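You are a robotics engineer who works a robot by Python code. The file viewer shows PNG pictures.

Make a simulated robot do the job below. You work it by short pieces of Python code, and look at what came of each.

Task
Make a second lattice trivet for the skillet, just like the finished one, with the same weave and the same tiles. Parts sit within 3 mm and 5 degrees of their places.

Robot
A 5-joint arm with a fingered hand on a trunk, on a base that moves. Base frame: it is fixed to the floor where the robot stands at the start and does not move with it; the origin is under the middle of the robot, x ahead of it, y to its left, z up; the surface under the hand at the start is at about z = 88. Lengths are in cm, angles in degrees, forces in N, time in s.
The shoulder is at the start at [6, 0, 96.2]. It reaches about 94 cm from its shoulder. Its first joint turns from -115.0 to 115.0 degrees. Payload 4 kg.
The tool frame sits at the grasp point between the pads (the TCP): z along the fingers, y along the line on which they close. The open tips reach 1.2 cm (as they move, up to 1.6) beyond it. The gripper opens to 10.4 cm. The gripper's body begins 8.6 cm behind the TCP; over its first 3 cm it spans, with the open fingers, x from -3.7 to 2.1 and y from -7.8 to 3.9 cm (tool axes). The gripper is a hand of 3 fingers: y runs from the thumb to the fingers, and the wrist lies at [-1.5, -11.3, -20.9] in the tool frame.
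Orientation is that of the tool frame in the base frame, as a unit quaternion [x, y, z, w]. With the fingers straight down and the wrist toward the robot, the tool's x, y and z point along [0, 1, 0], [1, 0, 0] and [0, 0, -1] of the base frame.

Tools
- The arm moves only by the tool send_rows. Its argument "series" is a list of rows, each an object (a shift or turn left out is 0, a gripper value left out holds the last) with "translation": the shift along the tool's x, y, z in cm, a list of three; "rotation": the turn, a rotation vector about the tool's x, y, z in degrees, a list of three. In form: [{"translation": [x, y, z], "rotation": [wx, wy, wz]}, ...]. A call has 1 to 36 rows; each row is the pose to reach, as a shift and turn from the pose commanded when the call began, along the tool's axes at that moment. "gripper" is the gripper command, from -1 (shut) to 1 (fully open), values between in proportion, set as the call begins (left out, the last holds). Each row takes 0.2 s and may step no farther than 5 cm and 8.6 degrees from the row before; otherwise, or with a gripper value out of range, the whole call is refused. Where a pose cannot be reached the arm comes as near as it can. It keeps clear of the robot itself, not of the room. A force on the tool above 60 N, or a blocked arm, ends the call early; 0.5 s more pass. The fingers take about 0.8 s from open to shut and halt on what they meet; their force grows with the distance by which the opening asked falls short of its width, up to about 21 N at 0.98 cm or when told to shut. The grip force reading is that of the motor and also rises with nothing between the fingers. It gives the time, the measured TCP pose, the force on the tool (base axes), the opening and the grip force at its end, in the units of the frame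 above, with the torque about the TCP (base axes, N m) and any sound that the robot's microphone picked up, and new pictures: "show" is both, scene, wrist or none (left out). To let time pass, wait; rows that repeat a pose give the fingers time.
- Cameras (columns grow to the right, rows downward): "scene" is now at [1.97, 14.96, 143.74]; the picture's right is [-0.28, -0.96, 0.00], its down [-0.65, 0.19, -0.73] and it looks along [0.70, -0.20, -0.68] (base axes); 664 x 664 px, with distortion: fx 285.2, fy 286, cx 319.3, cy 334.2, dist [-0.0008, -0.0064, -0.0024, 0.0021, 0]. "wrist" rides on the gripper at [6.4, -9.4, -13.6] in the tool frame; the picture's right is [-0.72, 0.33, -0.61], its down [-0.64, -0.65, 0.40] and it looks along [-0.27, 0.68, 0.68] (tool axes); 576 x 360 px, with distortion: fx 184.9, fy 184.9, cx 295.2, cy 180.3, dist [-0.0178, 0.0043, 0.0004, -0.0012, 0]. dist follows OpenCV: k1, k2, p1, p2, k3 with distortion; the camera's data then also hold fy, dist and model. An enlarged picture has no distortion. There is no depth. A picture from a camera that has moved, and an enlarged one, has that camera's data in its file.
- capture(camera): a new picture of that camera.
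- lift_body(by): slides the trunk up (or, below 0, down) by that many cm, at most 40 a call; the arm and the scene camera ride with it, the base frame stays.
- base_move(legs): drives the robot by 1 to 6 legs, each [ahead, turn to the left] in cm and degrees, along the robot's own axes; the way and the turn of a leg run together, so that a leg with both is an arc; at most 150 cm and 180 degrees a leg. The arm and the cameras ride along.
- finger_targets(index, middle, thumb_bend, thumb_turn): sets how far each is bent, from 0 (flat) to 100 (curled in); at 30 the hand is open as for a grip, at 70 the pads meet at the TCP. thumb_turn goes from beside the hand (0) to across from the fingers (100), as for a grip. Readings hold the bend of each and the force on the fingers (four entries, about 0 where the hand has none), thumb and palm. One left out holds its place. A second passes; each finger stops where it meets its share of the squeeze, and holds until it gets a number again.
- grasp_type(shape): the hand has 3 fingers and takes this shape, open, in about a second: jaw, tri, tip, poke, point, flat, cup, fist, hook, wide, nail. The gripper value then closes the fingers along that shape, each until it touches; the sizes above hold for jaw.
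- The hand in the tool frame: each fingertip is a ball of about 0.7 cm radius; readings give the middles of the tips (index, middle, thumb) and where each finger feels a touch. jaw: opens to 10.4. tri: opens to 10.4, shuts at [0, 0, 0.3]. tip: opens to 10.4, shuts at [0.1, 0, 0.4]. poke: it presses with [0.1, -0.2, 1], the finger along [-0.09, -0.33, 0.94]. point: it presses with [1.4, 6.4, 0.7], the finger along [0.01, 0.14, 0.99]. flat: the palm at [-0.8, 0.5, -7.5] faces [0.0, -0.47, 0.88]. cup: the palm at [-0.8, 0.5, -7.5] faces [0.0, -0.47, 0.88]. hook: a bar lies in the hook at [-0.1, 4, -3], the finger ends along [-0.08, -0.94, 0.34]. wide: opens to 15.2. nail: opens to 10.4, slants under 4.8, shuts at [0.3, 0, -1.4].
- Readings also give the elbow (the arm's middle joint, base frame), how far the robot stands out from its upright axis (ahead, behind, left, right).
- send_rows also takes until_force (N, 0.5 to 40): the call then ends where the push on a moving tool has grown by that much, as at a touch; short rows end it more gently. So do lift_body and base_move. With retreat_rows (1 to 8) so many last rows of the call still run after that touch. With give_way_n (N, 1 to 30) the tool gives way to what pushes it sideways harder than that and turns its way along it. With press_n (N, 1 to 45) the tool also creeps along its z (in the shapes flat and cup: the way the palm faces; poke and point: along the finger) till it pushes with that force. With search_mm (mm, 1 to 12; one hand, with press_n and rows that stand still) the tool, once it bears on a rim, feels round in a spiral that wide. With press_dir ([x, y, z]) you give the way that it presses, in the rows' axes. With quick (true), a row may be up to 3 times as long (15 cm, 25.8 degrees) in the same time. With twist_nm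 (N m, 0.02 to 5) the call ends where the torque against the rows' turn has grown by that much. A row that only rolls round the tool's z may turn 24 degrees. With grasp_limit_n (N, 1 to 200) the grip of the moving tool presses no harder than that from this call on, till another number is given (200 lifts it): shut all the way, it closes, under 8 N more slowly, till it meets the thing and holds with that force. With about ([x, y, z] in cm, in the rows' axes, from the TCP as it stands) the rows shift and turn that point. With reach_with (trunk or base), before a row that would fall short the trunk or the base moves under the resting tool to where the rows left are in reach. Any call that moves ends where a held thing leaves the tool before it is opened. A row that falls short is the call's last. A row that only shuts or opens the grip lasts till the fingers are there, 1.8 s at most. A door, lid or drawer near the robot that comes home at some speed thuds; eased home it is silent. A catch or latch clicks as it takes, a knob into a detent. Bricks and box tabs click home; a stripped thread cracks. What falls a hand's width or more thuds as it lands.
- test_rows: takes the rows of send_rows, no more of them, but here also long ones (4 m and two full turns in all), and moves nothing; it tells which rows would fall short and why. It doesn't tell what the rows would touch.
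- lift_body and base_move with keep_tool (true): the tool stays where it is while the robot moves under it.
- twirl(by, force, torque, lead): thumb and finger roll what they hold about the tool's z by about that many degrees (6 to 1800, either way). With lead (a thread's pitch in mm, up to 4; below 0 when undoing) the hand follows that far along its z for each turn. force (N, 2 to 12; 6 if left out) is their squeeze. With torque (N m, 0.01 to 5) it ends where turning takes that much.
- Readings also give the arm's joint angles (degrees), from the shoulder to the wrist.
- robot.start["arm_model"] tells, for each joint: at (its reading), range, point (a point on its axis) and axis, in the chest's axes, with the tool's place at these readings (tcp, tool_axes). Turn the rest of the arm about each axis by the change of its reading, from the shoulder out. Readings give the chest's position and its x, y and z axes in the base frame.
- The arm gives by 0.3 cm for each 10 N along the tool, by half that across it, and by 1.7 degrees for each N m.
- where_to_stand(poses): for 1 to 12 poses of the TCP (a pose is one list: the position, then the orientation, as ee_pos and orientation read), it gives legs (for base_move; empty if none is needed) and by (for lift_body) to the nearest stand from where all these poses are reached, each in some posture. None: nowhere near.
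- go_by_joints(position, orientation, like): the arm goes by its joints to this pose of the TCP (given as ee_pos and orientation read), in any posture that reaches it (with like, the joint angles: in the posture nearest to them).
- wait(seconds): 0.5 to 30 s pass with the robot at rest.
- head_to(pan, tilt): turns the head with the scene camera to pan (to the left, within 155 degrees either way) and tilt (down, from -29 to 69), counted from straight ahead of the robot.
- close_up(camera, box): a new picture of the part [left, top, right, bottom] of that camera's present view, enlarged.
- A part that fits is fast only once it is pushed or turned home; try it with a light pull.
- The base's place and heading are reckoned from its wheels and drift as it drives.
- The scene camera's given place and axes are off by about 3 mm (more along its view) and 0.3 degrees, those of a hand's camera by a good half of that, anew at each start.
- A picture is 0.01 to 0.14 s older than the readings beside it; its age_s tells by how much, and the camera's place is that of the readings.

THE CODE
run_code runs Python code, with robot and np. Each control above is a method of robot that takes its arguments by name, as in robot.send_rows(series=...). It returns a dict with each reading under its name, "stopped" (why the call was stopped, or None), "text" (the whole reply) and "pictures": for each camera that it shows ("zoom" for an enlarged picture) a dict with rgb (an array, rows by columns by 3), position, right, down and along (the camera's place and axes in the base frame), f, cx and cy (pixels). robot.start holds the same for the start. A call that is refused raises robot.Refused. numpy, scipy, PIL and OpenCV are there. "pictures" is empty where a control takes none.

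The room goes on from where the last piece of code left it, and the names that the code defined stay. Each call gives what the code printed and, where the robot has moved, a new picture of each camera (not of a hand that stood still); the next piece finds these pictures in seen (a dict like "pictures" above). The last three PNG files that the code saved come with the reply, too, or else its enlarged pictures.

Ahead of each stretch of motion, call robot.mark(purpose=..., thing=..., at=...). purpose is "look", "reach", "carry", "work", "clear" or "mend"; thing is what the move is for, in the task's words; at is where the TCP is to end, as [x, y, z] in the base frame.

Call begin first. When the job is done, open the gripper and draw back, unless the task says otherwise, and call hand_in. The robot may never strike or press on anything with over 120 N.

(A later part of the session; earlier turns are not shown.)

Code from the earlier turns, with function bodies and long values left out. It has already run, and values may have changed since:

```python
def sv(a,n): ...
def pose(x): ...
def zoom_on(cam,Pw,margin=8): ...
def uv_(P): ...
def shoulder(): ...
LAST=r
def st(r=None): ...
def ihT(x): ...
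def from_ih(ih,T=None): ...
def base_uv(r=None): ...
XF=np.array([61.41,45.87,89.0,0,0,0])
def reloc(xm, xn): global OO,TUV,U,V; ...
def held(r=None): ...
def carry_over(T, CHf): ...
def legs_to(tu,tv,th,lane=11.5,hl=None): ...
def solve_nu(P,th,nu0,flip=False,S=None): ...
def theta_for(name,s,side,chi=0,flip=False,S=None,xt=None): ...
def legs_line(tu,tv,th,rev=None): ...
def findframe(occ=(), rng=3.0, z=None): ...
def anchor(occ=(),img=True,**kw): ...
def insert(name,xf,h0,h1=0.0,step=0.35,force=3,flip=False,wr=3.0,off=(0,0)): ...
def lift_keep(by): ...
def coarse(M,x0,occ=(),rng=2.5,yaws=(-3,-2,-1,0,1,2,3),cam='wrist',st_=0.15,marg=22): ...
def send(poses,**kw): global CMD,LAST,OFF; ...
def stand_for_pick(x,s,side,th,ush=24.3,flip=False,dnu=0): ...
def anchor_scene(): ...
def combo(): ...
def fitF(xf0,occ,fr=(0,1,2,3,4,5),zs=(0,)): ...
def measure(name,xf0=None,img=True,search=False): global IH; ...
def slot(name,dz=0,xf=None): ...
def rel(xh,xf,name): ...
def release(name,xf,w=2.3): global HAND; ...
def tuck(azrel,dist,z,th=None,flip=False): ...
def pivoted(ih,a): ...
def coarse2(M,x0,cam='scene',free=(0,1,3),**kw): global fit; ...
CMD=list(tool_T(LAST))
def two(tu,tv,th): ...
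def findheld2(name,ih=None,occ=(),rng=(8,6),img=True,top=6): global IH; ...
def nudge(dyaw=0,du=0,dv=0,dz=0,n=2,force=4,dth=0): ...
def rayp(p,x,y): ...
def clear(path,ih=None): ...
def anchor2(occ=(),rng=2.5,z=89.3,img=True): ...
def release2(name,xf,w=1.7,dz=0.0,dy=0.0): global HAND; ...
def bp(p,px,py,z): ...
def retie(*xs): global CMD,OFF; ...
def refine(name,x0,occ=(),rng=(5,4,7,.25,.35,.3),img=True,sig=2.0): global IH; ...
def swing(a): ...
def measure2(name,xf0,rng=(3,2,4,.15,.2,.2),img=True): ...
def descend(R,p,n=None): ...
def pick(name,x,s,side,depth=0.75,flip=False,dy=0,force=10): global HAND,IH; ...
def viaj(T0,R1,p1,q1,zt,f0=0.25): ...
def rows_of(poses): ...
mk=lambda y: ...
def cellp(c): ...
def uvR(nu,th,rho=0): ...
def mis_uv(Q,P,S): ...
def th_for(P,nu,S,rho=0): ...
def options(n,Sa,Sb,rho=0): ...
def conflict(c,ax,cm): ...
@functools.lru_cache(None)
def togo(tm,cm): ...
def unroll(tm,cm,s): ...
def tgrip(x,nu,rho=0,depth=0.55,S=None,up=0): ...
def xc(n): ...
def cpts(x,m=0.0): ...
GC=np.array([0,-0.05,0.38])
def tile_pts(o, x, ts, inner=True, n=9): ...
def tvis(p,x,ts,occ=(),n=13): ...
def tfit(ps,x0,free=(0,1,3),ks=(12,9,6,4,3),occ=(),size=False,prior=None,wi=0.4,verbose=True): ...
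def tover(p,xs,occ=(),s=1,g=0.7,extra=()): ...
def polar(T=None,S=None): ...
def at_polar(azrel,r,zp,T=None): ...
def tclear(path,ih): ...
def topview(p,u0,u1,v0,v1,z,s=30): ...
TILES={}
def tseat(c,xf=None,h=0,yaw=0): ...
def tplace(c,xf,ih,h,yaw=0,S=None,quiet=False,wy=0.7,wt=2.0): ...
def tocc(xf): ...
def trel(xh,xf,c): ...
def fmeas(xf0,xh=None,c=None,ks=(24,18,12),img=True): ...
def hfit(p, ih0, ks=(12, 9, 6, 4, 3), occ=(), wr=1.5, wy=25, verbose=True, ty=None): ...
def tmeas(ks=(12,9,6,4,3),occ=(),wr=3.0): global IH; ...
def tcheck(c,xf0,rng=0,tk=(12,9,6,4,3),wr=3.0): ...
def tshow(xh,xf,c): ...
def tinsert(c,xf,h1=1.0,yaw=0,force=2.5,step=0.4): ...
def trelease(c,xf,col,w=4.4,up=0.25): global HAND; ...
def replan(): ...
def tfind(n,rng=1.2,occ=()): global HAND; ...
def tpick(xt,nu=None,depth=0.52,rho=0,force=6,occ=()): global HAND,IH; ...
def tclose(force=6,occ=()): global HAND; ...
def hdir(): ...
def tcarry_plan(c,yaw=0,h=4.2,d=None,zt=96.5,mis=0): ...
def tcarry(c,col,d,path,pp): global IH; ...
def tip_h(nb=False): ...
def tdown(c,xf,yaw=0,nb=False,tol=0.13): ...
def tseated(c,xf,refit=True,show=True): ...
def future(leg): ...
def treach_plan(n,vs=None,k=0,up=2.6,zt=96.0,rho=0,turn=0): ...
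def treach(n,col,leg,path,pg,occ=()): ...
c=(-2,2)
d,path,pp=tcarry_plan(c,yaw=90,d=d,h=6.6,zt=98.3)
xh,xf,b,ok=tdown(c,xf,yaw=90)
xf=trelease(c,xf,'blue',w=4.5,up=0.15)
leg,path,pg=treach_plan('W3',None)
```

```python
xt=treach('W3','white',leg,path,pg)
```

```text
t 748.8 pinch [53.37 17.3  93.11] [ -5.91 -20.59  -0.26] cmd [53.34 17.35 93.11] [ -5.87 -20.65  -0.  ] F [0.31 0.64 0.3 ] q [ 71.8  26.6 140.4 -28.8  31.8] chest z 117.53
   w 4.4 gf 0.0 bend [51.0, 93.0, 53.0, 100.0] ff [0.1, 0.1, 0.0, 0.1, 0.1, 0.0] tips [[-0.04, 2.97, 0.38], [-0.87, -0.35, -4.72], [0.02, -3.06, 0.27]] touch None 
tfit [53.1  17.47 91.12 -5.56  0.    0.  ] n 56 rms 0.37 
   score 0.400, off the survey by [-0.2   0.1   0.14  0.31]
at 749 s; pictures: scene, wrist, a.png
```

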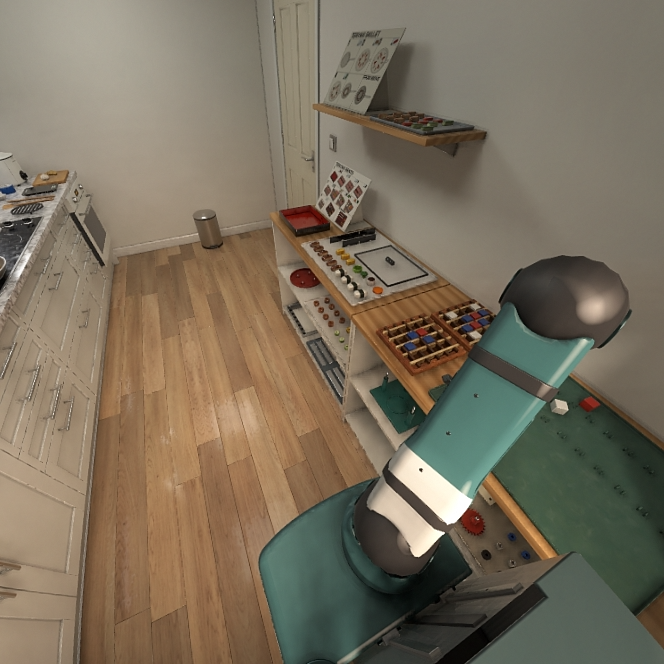

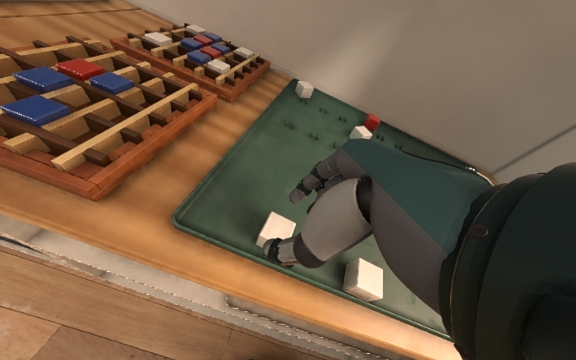

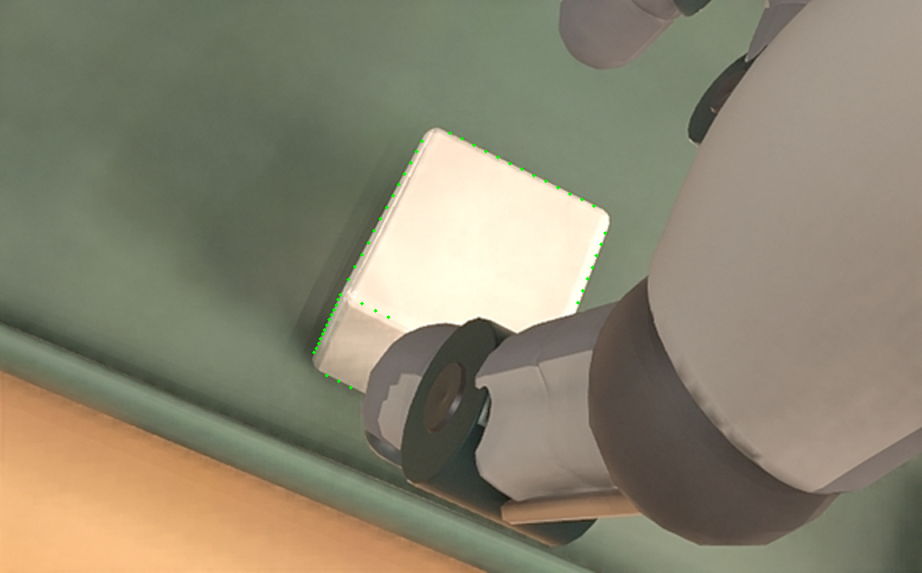

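```python
ok=tpick(xt,depth=0.55); print(ok)
c=(6,-6); d,path,pp=tcarry_plan(c)
```

```text
theta -20.6
tfit [53.21 17.44 91.21 -5.15  0.    0.  ] n 59 rms 0.39 
pinch from the top centre (closing, across, up) [-0.12  0.02 -0.64]
t 751.8 pinch [53.05 17.38 90.61] [ -5.64 -20.65  -0.21] cmd [53.14 17.45 90.6 ] [ -5.56 -20.56   0.  ] F [ 0.13 -0.23  0.28] q [ 71.4  31.8 139.8 -33.4  32. ] chest z 117.53
   w 2.18 gf 6.2 bend [61.0, 96.0, 59.0, 100.0] ff [7.3, 0.1, 0.0, 0.0, 7.3, 0.1] tips [[0.03, 1.7, 0.4], [-0.96, -0.44, -5.18], [0.03, -2.43, 0.36]] touch [[0.04, 1.18, 0.4], None, [0.01, -1.8, 0.25]] 
in hand [ 0.21 -0.41 -0.21] turned [-0.7 -0.1  0.1] tips off centre 0.04 rms 0.41 n 52
[52.74 17.49 91.2  -5.48 -0.59 -0.13]
True
misfit 0.00 -> yaw, pitch, roll [0. 0. 0.] hand [ -0.1 -20.7   0.6]
drive 10.3 to shoulder [ 12.4  10.  117.5]
0 [53.1 17.3 91.6] [ -6. -21.  -0.] low 90.4(0) [ 71.  30. 140. -32.  32.] e0.00 
2 [54.6 18.2 96. ] [ -5. -21.   0.] low 94.9(0) [ 71.  23. 138. -22.  32.] e0.00 
4 [61.  22.9 96.5] [ -3. -21.   0.] low 95.4(0) [ 69.  29. 123. -14.  32.] e0.00 
6 [66.3 27.7 96.5] [ -1. -21.   1.] low 95.3(0) [ 66.  37. 108.  -6.  32.] e0.00 
8 [68.  29.4 95.9] [ -0. -21.   1.] low 94.7(0) [ 66.  40. 103.  -4.  32.] e0.00 
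rows 9 worst ik 0.00
[89.1 91.  93.6 94.1 94.1 94.1 94.  93.8 93.4]
at 752 s; pictures: scene, wrist, a.png
```

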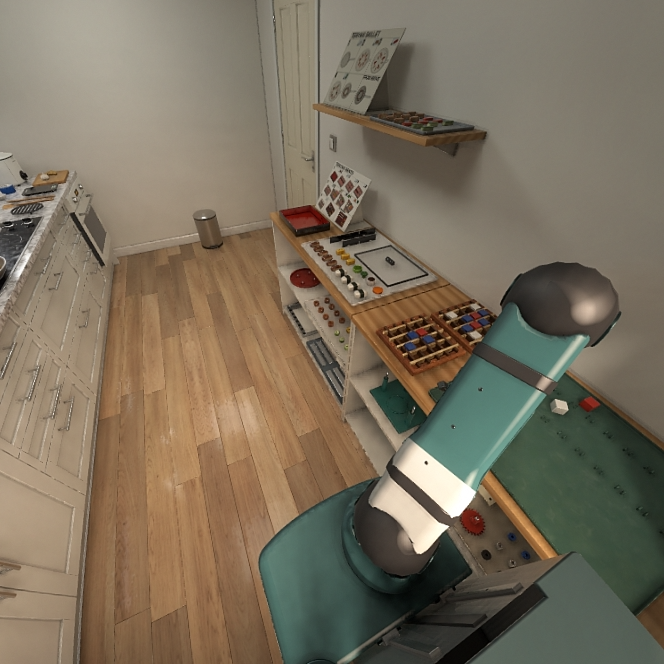

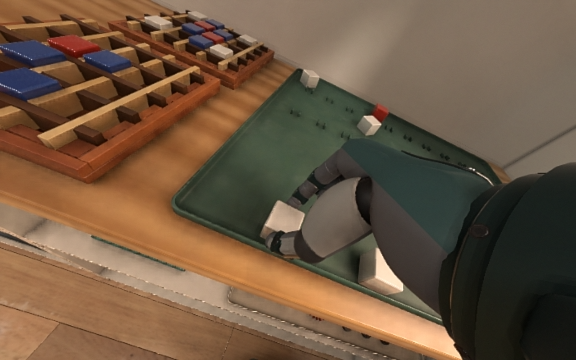

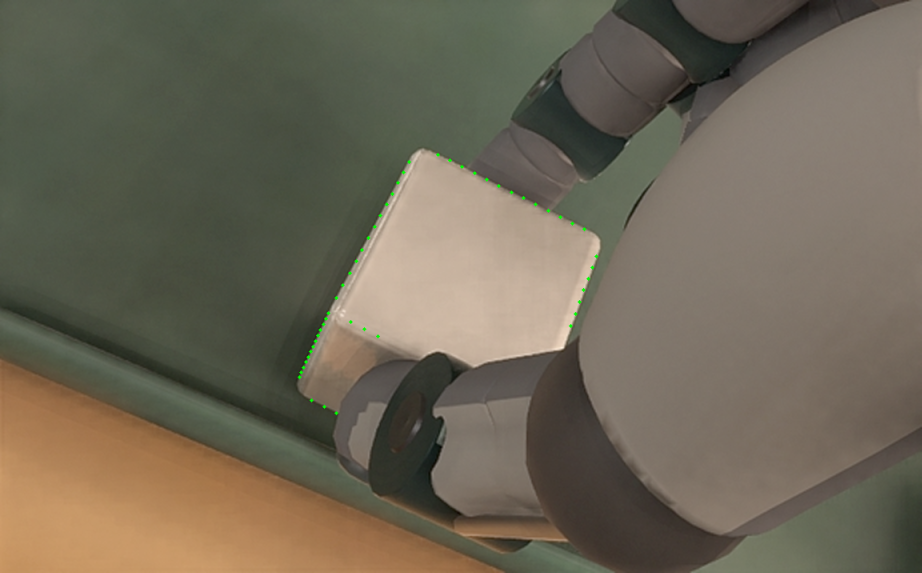

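```python
xh,xf,b=tcarry(c,'white',d,path,pp)
```

```text
drive None 755.1 [11.69, 2.22, 71.7] [12.47  4.26 91.01] 
t 755.1 pinch [67.87 39.99 95.41] [ -0.27 -20.54   0.72] cmd [67.74 40.09 95.5 ] [ -0.26 -20.76   0.75] F [ 0.8  -0.78 -0.5 ] q [ 65.7  40.  103.1  -4.1  32.7] chest z 117.52
   w 2.18 gf 6.3 bend [61.0, 100.0, 59.0, 100.0] ff [7.2, 0.0, 0.0, 0.0, 7.3, 0.0] tips [[0.03, 1.7, 0.4], [-0.78, -0.19, -5.85], [0.03, -2.43, 0.36]] touch [[-0.12, 1.22, 0.47], None, [-0.1, -1.75, 0.28]] 
in hand [ 0.19 -0.39 -0.18] turned [-0.1 -0.1  0.1] tips off centre 0.02 rms 0.43 n 52
coarse 0.0301 -0.31 0.03 0
fit [61.13 45.96 89.24  0.08  0.    0.  ] n 2435 rms 0.76
fit [61.13 45.95 89.24  0.07  0.12 -0.08] n 3408 rms 0.83
tile bottom vs seat (du,dv,h) [0.21 0.12 4.05] yaw -0.4 top leans to u -0.0, to v -0.1
at 755 s; pictures: scene, wrist, a.png
```

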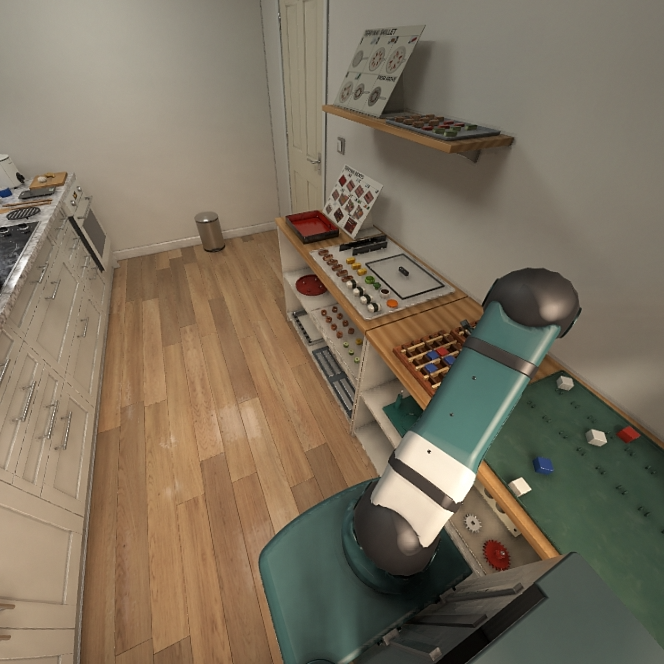

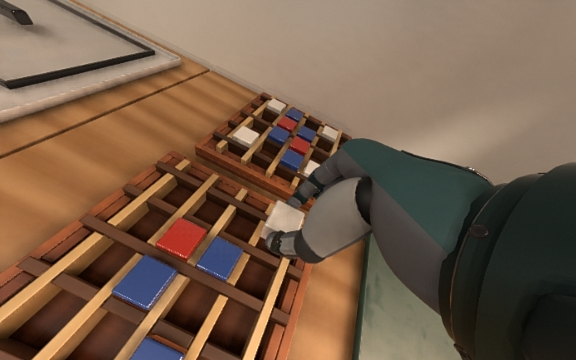

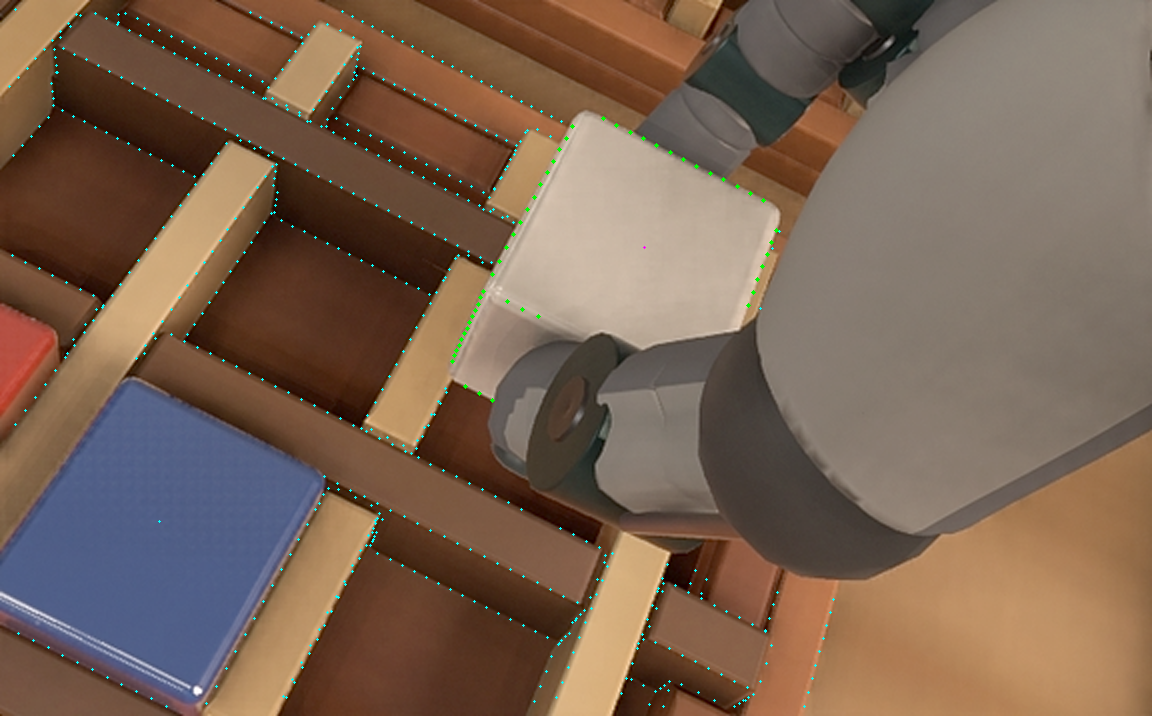

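```python
xh,xf,b,ok=tdown(c,xf); print(ok)
```

```text
misfit 0.39 -> yaw, pitch, roll [-0.  -0.1 -0.2] hand [  0.1 -20.5   0.7]
in hand [ 0.23 -0.43 -0.23] turned [-0.1  0.1  0.2] tips off centre 0.06 rms 0.44 n 52
fit [61.13 46.25 89.07  0.21  0.08 -0.35] n 3079 rms 0.86
tile bottom vs seat (du,dv,h) [-0.05 -0.31  2.49] yaw -0.4 top leans to u -0.1, to v -0.2
tips meet at h 0.86
t 756.4 pinch [67.68 39.51 93.72] [ -0.03 -20.63   0.61] cmd [67.53 39.97 93.75] [  0.08 -20.49   0.66] F [0.63 0.01 0.2 ] q [ 65.8  41.9 103.4  -6.3  32.4] chest z 117.56
   w 2.18 gf 5.6 bend [61.0, 100.0, 59.0, 100.0] ff [7.2, 0.1, 0.0, 0.1, 7.2, 0.0] tips [[0.03, 1.7, 0.4], [-0.78, -0.19, -5.85], [0.03, -2.43, 0.36]] touch [[0.03, 1.21, 0.38], None, [-0.02, -1.84, 0.28]] 
False
at 756 s; pictures: scene, wrist, a.png
```

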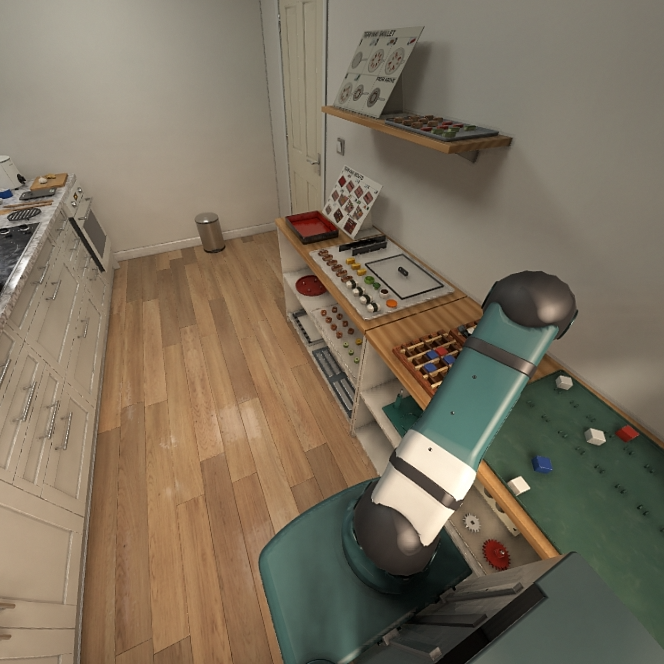

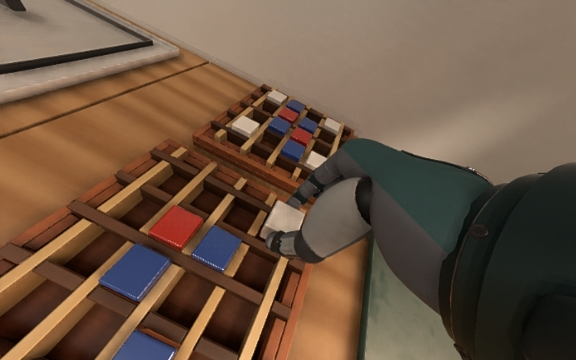

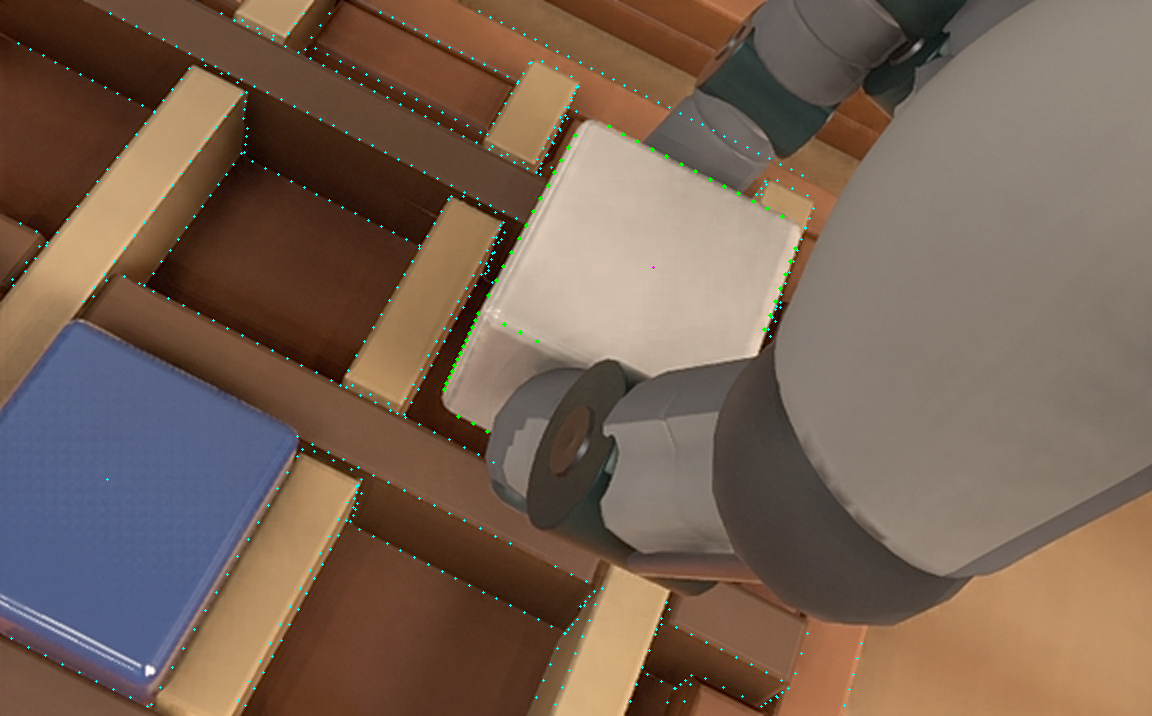

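```python
r=tinsert(c,xf,tip_h()+0.15); xh,xf,b=tcheck(c,xf,wr=1.0)
```

```text
misfit -0.20 -> yaw, pitch, roll [0.  0.  0.1] hand [  0.5 -20.4   0.8]
t 757.8 pinch [67.72 39.93 92.1 ] [  0.45 -20.56   0.59] cmd [67.58 40.28 92.26] [  0.48 -20.42   0.77] F [-0.22 -0.29 -0.8 ] q [ 65.5  44.1 102.4  -7.6  32.2] chest z 117.56
   w 2.18 gf 6.2 bend [61.0, 100.0, 58.0, 100.0] ff [6.9, 0.1, 0.0, 0.1, 7.4, 0.0] tips [[0.03, 1.7, 0.4], [-0.78, -0.19, -5.85], [0.03, -2.43, 0.36]] touch [[0.0, 1.18, 0.38], None, [-0.03, -1.83, 0.33]] 
in hand [ 0.23 -0.41 -0.21] turned [ 0.2 -0.7  0. ] tips off centre 0.04 rms 0.46 n 48
fit [61.09 46.16 89.14  0.19  0.19 -0.33] n 3382 rms 0.88
tile bottom vs seat (du,dv,h) [0.05 0.06 0.94] yaw 0.1 top leans to u 0.1, to v 0.6
at 758 s; pictures: scene, wrist, a.png
```

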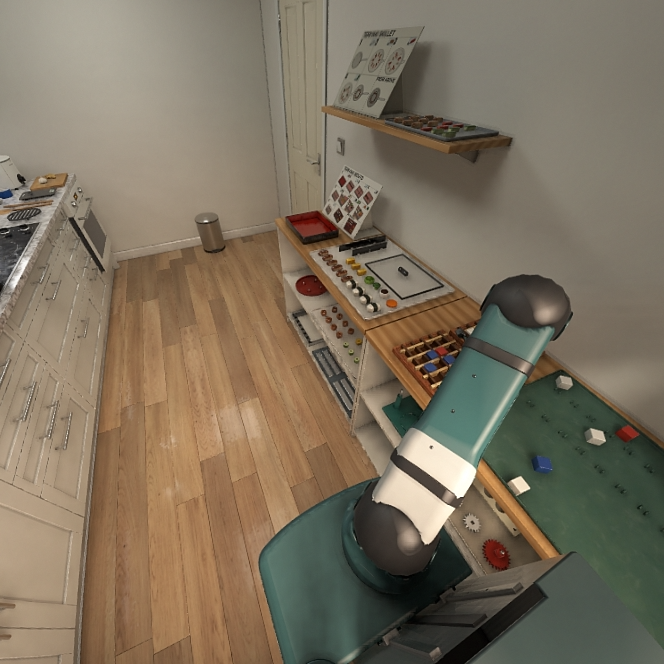

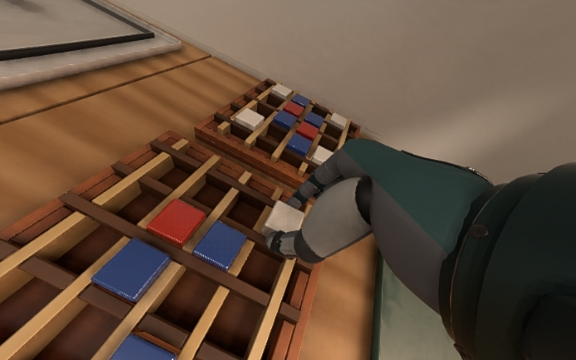

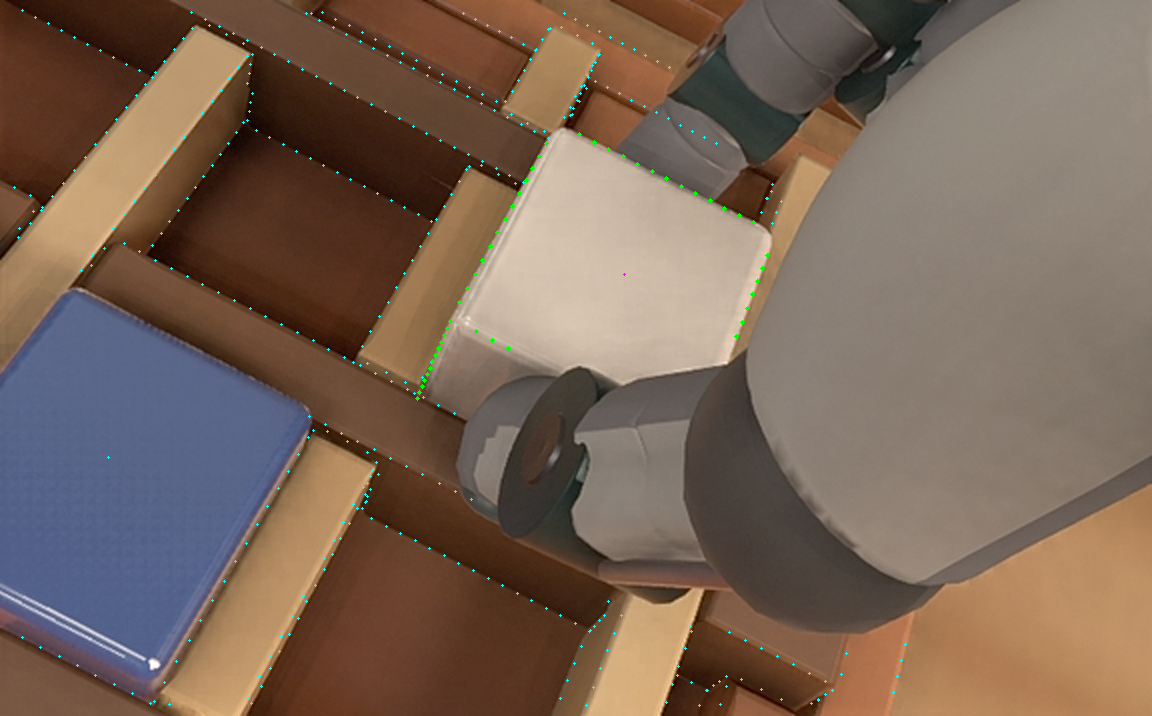

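```python
xf=trelease(c,xf,'white',w=4.5,up=0.25); TILES[c]='W3'; (xf,)=retie(xf); reloc(xf,XF); XF[2]=xf[2]; print(base_uv(),uv_(shoulder())); replan()
leg,path,pg=treach_plan('B2',None)
S_=uv_(shoulder())[:2]; print([[float(a) if not isinstance(a,tuple) else a for a in o] for o in options('B2',S_,S_)])
```

```text
t 758.7 pinch [67.71 39.91 92.47] [  0.45 -20.56   0.59] cmd [67.58 40.28 92.51] [  0.48 -20.42   0.77] F [-0.31 -0.32  0.2 ] q [ 65.5  43.9 102.5  -7.3  32.2] chest z 117.56
   w 4.36 gf 0.0 bend [53.0, 99.0, 55.0, 100.0] ff [0.0, 0.0, 0.0, 0.0, 0.1, 0.0] tips [[-0.03, 3.03, 0.38], [-0.82, -0.32, -5.74], [0.01, -3.15, 0.28]] touch None 
fit [61.07 46.17 89.16  0.21  0.26 -0.29] n 4100 rms 0.88
tfit [67.11 40.11 91.78  0.76  0.26 -0.29] n 47 rms 0.77 
tile bottom vs seat (du,dv,h) [ 0.01 -0.09 -0.16] yaw 0.5 top leans to u -0.0, to v 0.0
[12.73  4.02 90.96] [ 12.63  10.02 117.57]
B2 (6, 2) pick at [12. 10.] place at [12. 10.] [-38.4, 0.0, -27.8, 0.4, 34.0, 51.0, -7.0, 31.0] NB
R2 (-2, -2) pick at [12. 10.] place at [12. 44.] [-3.8, 0.0, 1.4, -0.1, 67.0, 36.0, -6.0, -2.0] NB
W1 (6, 6) pick at [12. 44.] place at [12. 18.] [-46.6, 0.0, -24.4, 0.2, 67.0, 50.0, -18.0, 29.0] 
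W2 (-6, 6) pick at [12. 18.] place at [12. 18.] [-44.3, 0.0, -28.4, -3.2, 54.0, 39.0, -12.0, 35.0] 
W4 (-6, -6) pick at [12. 18.] place at [12. 48.] [-6.0, 0.0, 8.3, 0.8, 30.0, 32.0, -17.0, -12.0] 
theta -27.7 drive 0.0 to shoulder [ 12.6  10.  117.6]
0 [67.9 39.8 93.5] [  0. -20.   1.] low 92.4(0) [ 65.  43. 103.  -6.  32.] e0.00 
3 [68.5 30.4 96. ] [-10. -22.   0.] low 94.9(0) [ 74.  36. 111. -10.  35.] e0.00 
6 [66.2 17.2 96. ] [-26. -25.   0.] low 94.9(0) [ 87.  31. 124. -18.  38.] e0.00 
9 [61.9  7.9 94.2] [-38. -28.   0.] low 93.1(0) [ 97.  30. 134. -29.  41.] e0.00 
10 [61.8  7.7 93.4] [-38. -28.  -0.] low 92.3(0) [ 98.  31. 134. -30.  41.] e0.00 
rows 11 worst ik 0.00
[[0.3, (6, 2), -38.4, 0.0, -27.8, 33.6, 50.9, -7.0, 31.0], [1.9, (2, -2), -38.4, 0.0, -27.8, 33.6, 45.4, -7.0, 30.0], [-4.0, (-6, -2), -38.4, 0.0, -27.8, 33.6, 38.7, -7.0, 36.0], [-5.1, (-2, 2), -38.4, 0.0, -27.8, 33.6, 44.3, -7.0, 37.0]]
at 759 s; pictures: scene, wrist, a.png
```

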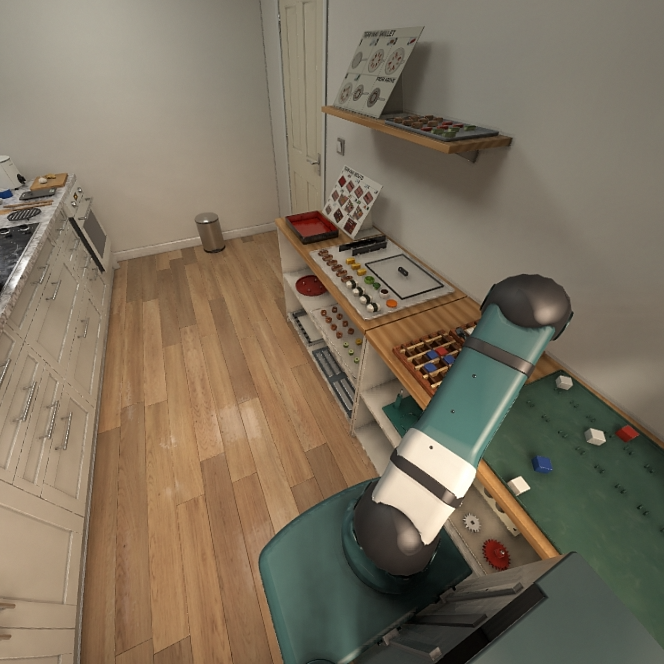

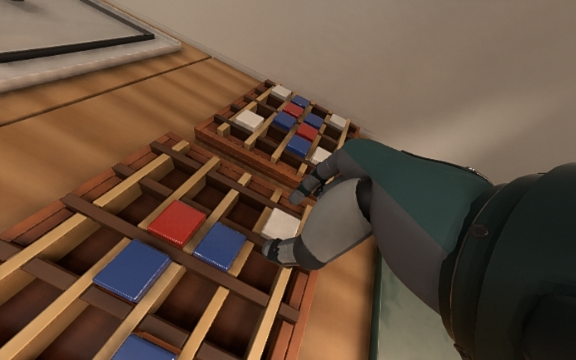

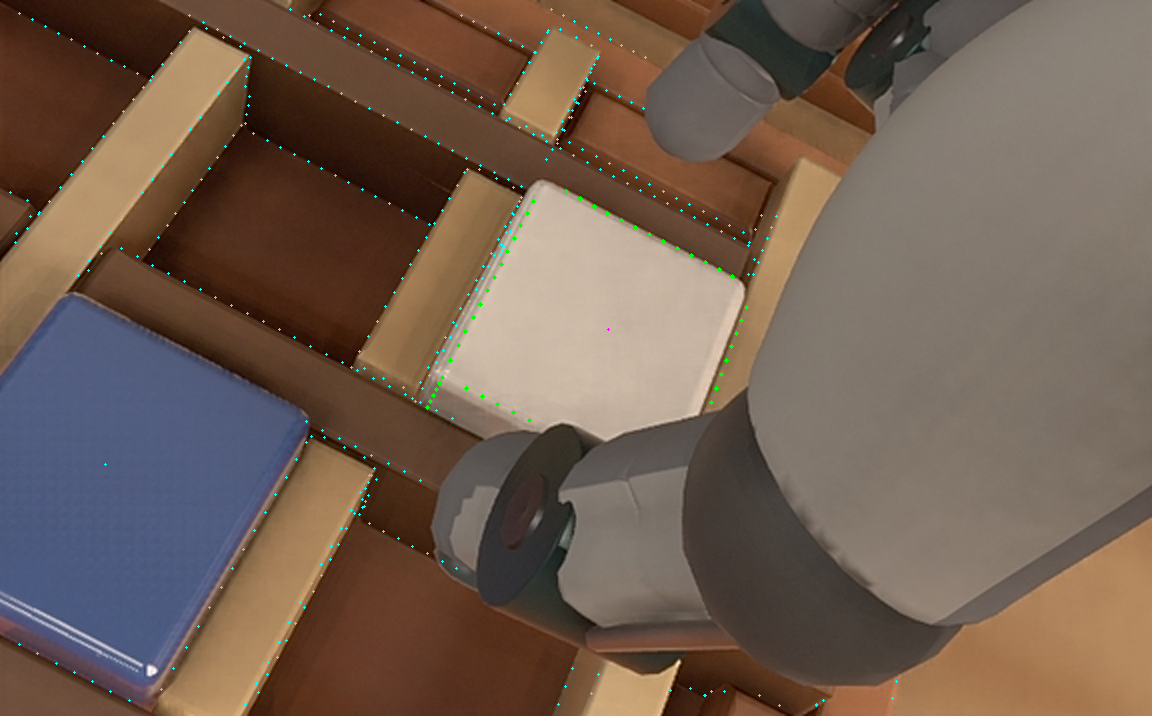

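```python
xt=treach('B2','blue',leg,path,pg)
```

```text
t 761.3 pinch [62.07  7.77 93.15] [-38.14 -27.42   0.16] cmd [61.87  7.85 93.11] [-38.42 -27.74  -0.  ] F [-1.01  0.18 -0.9 ] q [ 97.7  31.3 133.4 -29.5  41. ] chest z 117.56
   w 4.54 gf 0.0 bend [52.0, 93.0, 52.0, 100.0] ff [0.0, 0.0, 0.1, 0.1, 0.0, 0.1] tips [[-0.02, 3.05, 0.42], [-0.77, -0.4, -4.73], [-0.01, -3.06, 0.33]] touch None 
tfit [ 61.87   7.93  90.89 -39.07   0.     0.  ] n 52 rms 0.43 
   score 0.203, off the survey by [ 0.04  0.03 -0.09 -0.65]
at 761 s; pictures: scene, wrist, a.png
```

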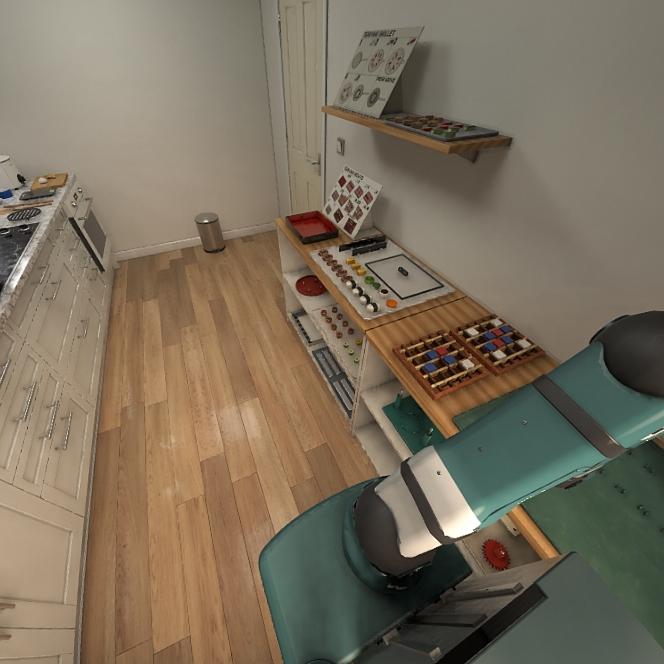

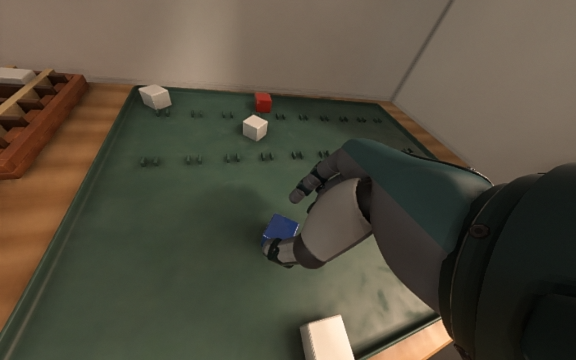

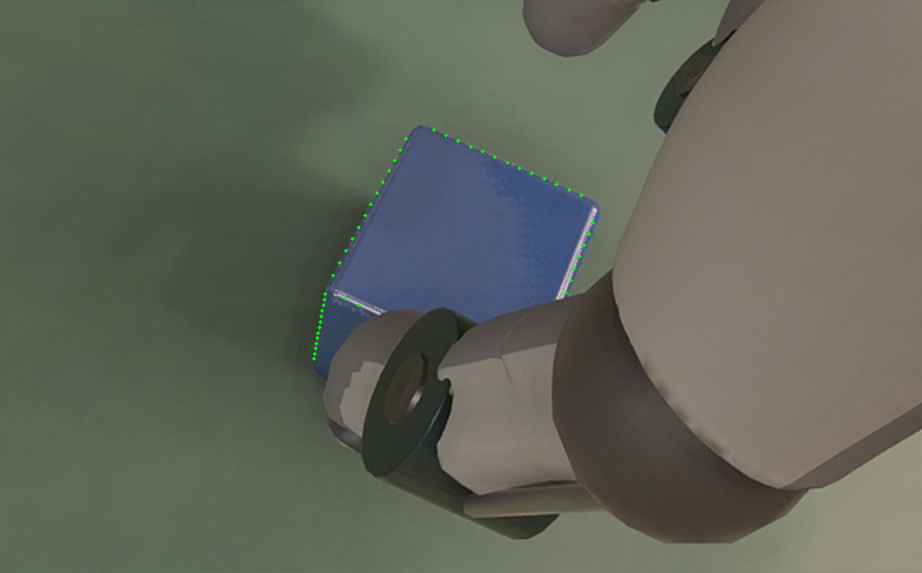

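```python
p=zoom_on('wrist',cpts(xt,0.8),4); xt=tfit([p],np.r_[xt[:2],91.0,xt[3:]],ks=(8,6,4,3))
th,Rg,pg=tgrip(xt,xt[3],depth=0.45); r=send(descend(Rg,pg),until_force=3); st()
p=zoom_on('wrist',cpts(xt,0.8),4); x=tfit([p],xt,free=(0,1,2,3),ks=(14,9,6,4,3),prior=[0,0,5,0,0,0])
o=pose(x)[0].T@(CMD[1]+CMD[0]@GC-pose(x)[1]); print(o.round(2)); sv(tover(p,[x],s=1.6),'a.png')
```

```text
tfit [ 61.81   7.96  91.   -38.77   0.     0.  ] n 48 rms 0.61 
t 762.8 pinch [61.93  7.84 90.6 ] [-38.67 -28.03  -0.13] cmd [61.84  7.92 90.58] [-38.77 -28.25   0.  ] F [0.53 0.61 0.2 ] q [ 97.6  36.1 132.8 -34.2  41.5] chest z 117.56
   w 4.54 gf 0.0 bend [52.0, 93.0, 52.0, 100.0] ff [0.0, 0.1, 0.0, 0.0, 0.1, 0.1] tips [[-0.02, 3.05, 0.42], [-0.77, -0.4, -4.73], [-0.01, -3.06, 0.33]] touch None 
tfit [ 61.9    7.95  90.91 -39.08   0.     0.  ] n 70 rms 0.64 
[-0.08 -0.04 -0.36]
at 763 s; pictures: scene, wrist, a.png
```

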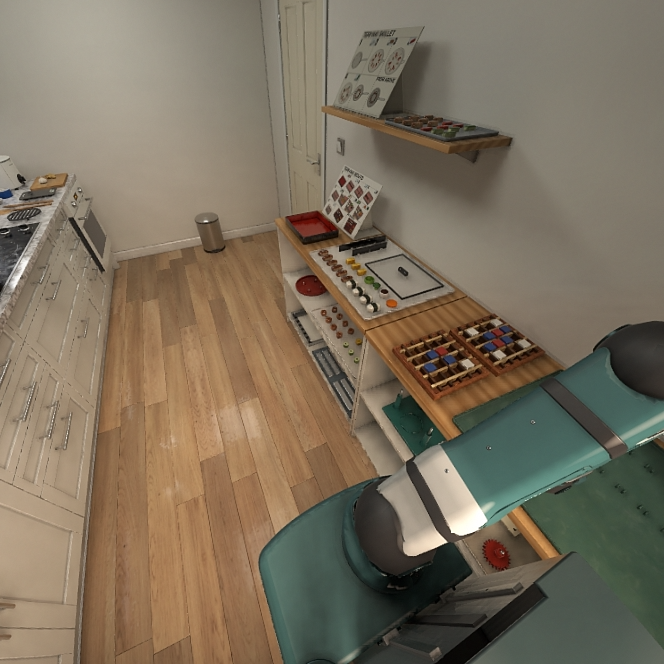

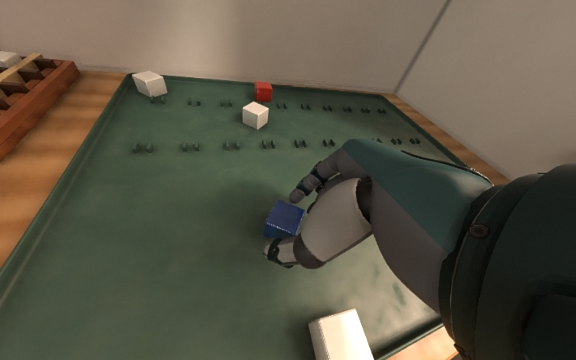

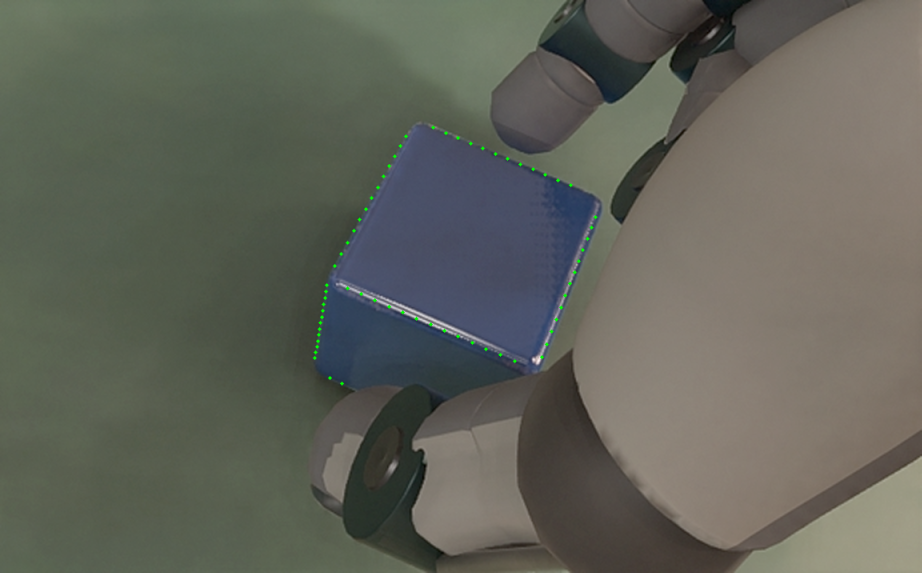

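```python
IH=ihT(x); ok=tclose(); xh=from_ih(IH); Ro,t=pose(xh)
for k in(0,2): print((Ro.T@(CMD[1]+CMD[0]@np.array(LAST['fingertips'][k])-t)).round(2))
c=(6,2); d,path,pp=tcarry_plan(c,d=0,h=3.6)
```

```text
t 764.3 pinch [61.92  7.83 90.61] [-38.67 -28.03  -0.13] cmd [61.84  7.92 90.58] [-38.77 -28.25   0.  ] F [-0.19 -0.07  0.15] q [ 97.6  36.1 132.8 -34.2  41.5] chest z 117.56
   w 2.76 gf 6.7 bend [61.0, 96.0, 57.0, 100.0] ff [5.4, 0.0, 0.0, 0.0, 5.4, 0.1] tips [[0.02, 1.81, 0.42], [-0.81, -0.32, -5.16], [0.0, -2.36, 0.28]] touch [[-0.06, 1.22, 0.43], None, [0.03, -1.73, 0.25]] 
in hand [ 0.24 -0.24  0.03] turned [ 0.  -0.1 -0.6] tips off centre -0.04 rms 0.44 n 52
[ 61.69   8.12  90.98 -38.53  -0.29  -0.06]
[ 2.05 -0.02 -0.46]
[-2.12 -0.09 -0.33]
misfit 0.91 -> yaw, pitch, roll [-0.1 -0.3 -0.5] hand [ -0.3 -27.8  -0. ]
drive 0.0 to shoulder [ 12.6  10.  117.6]
0 [61.7  7.8 91.7] [-39. -28.   0.] low 90.6(0) [ 98.  35. 133. -33.  42.] e0.00 
2 [63.6 10.7 96.1] [-35. -28.   0.] low 95.0(0) [ 94.  28. 131. -25.  42.] e0.00 
4 [67.2 18.9 96.5] [-26. -28.  -0.] low 95.4(0) [ 85.  31. 123. -20.  42.] e0.00 
6 [69.1 27.6 96.5] [-18. -28.  -0.] low 95.4(0) [ 77.  35. 115. -15.  41.] e0.00 
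8 [69.4 36.6 96.5] [-10. -28.  -0.] low 95.4(0) [ 69.  39. 107. -11.  41.] e0.00 
10 [68.3 44.8 96.2] [ -3. -28.  -0.] low 95.1(0) [ 62.  43. 100.  -8.  41.] e0.00 
12 [67.6 47.7 95.3] [ -0. -28.  -0.] low 94.2(0) [60. 45. 98. -8. 41.] e0.00 
rows 13 worst ik 0.00
[89.  91.3 93.5 93.9 93.9 93.9 93.9 93.9 93.9 93.8 93.6 93.2 92.7]
at 764 s; pictures: scene, wrist, a.png
```

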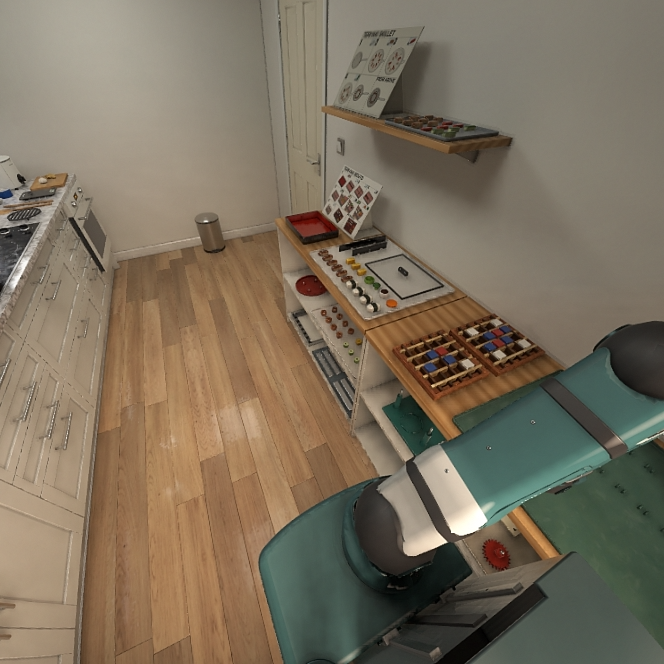

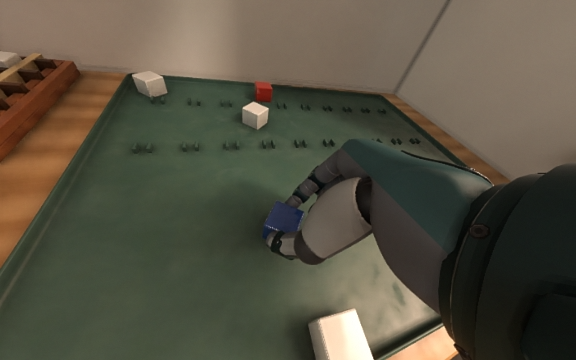

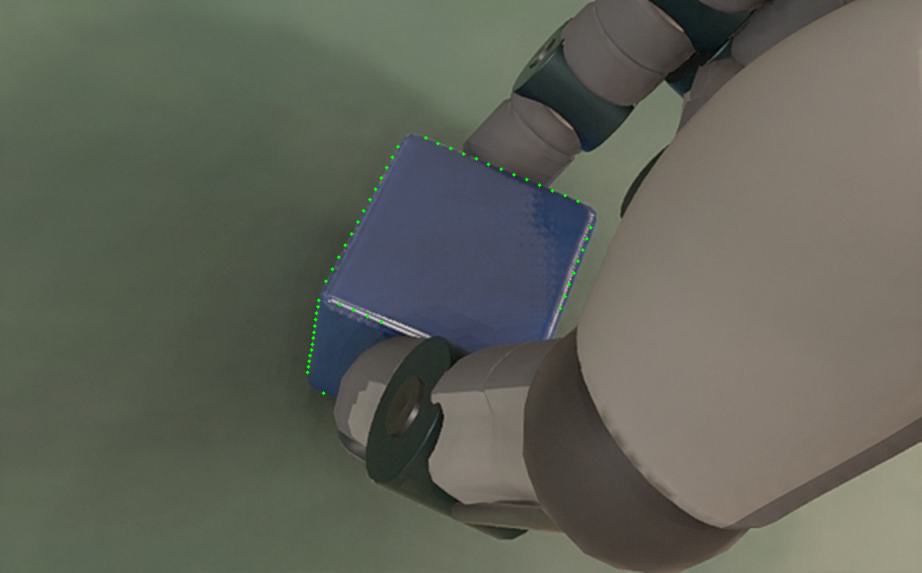

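```python
xh,xf,b=tcarry(c,'blue',d,path,pp+[0,0,1])
```

```text
t 767.4 pinch [67.78 47.73 95.16] [ -0.4  -27.83  -0.1 ] cmd [67.64 47.82 95.04] [ -0.31 -27.81  -0.02] F [ 0.06  0.44 -1.3 ] q [59.6 44.6 97.8 -7.6 41.2] chest z 117.56
   w 2.76 gf 6.2 bend [61.0, 100.0, 57.0, 100.0] ff [5.3, 0.0, 0.0, 0.1, 5.4, 0.1] tips [[0.02, 1.81, 0.42], [-0.79, -0.37, -5.79], [0.0, -2.36, 0.28]] touch [[0.06, 1.33, 0.47], None, [0.02, -1.72, 0.29]] 
in hand [ 0.27 -0.29 -0.08] turned [-0.1  0.   0.4] tips off centre 0.01 rms 0.37 n 52
coarse 0.0277 -0.02 -0.02 0
fit [61.42 45.96 89.    0.09  0.    0.  ] n 1859 rms 0.75
fit [61.41 45.95 88.96  0.02  0.15 -0.23] n 3259 rms 0.95
tile bottom vs seat (du,dv,h) [-0.06 -0.13  3.83] yaw -0.5 top leans to u -0.4, to v 0.3
at 767 s; pictures: scene, wrist, a.png
```

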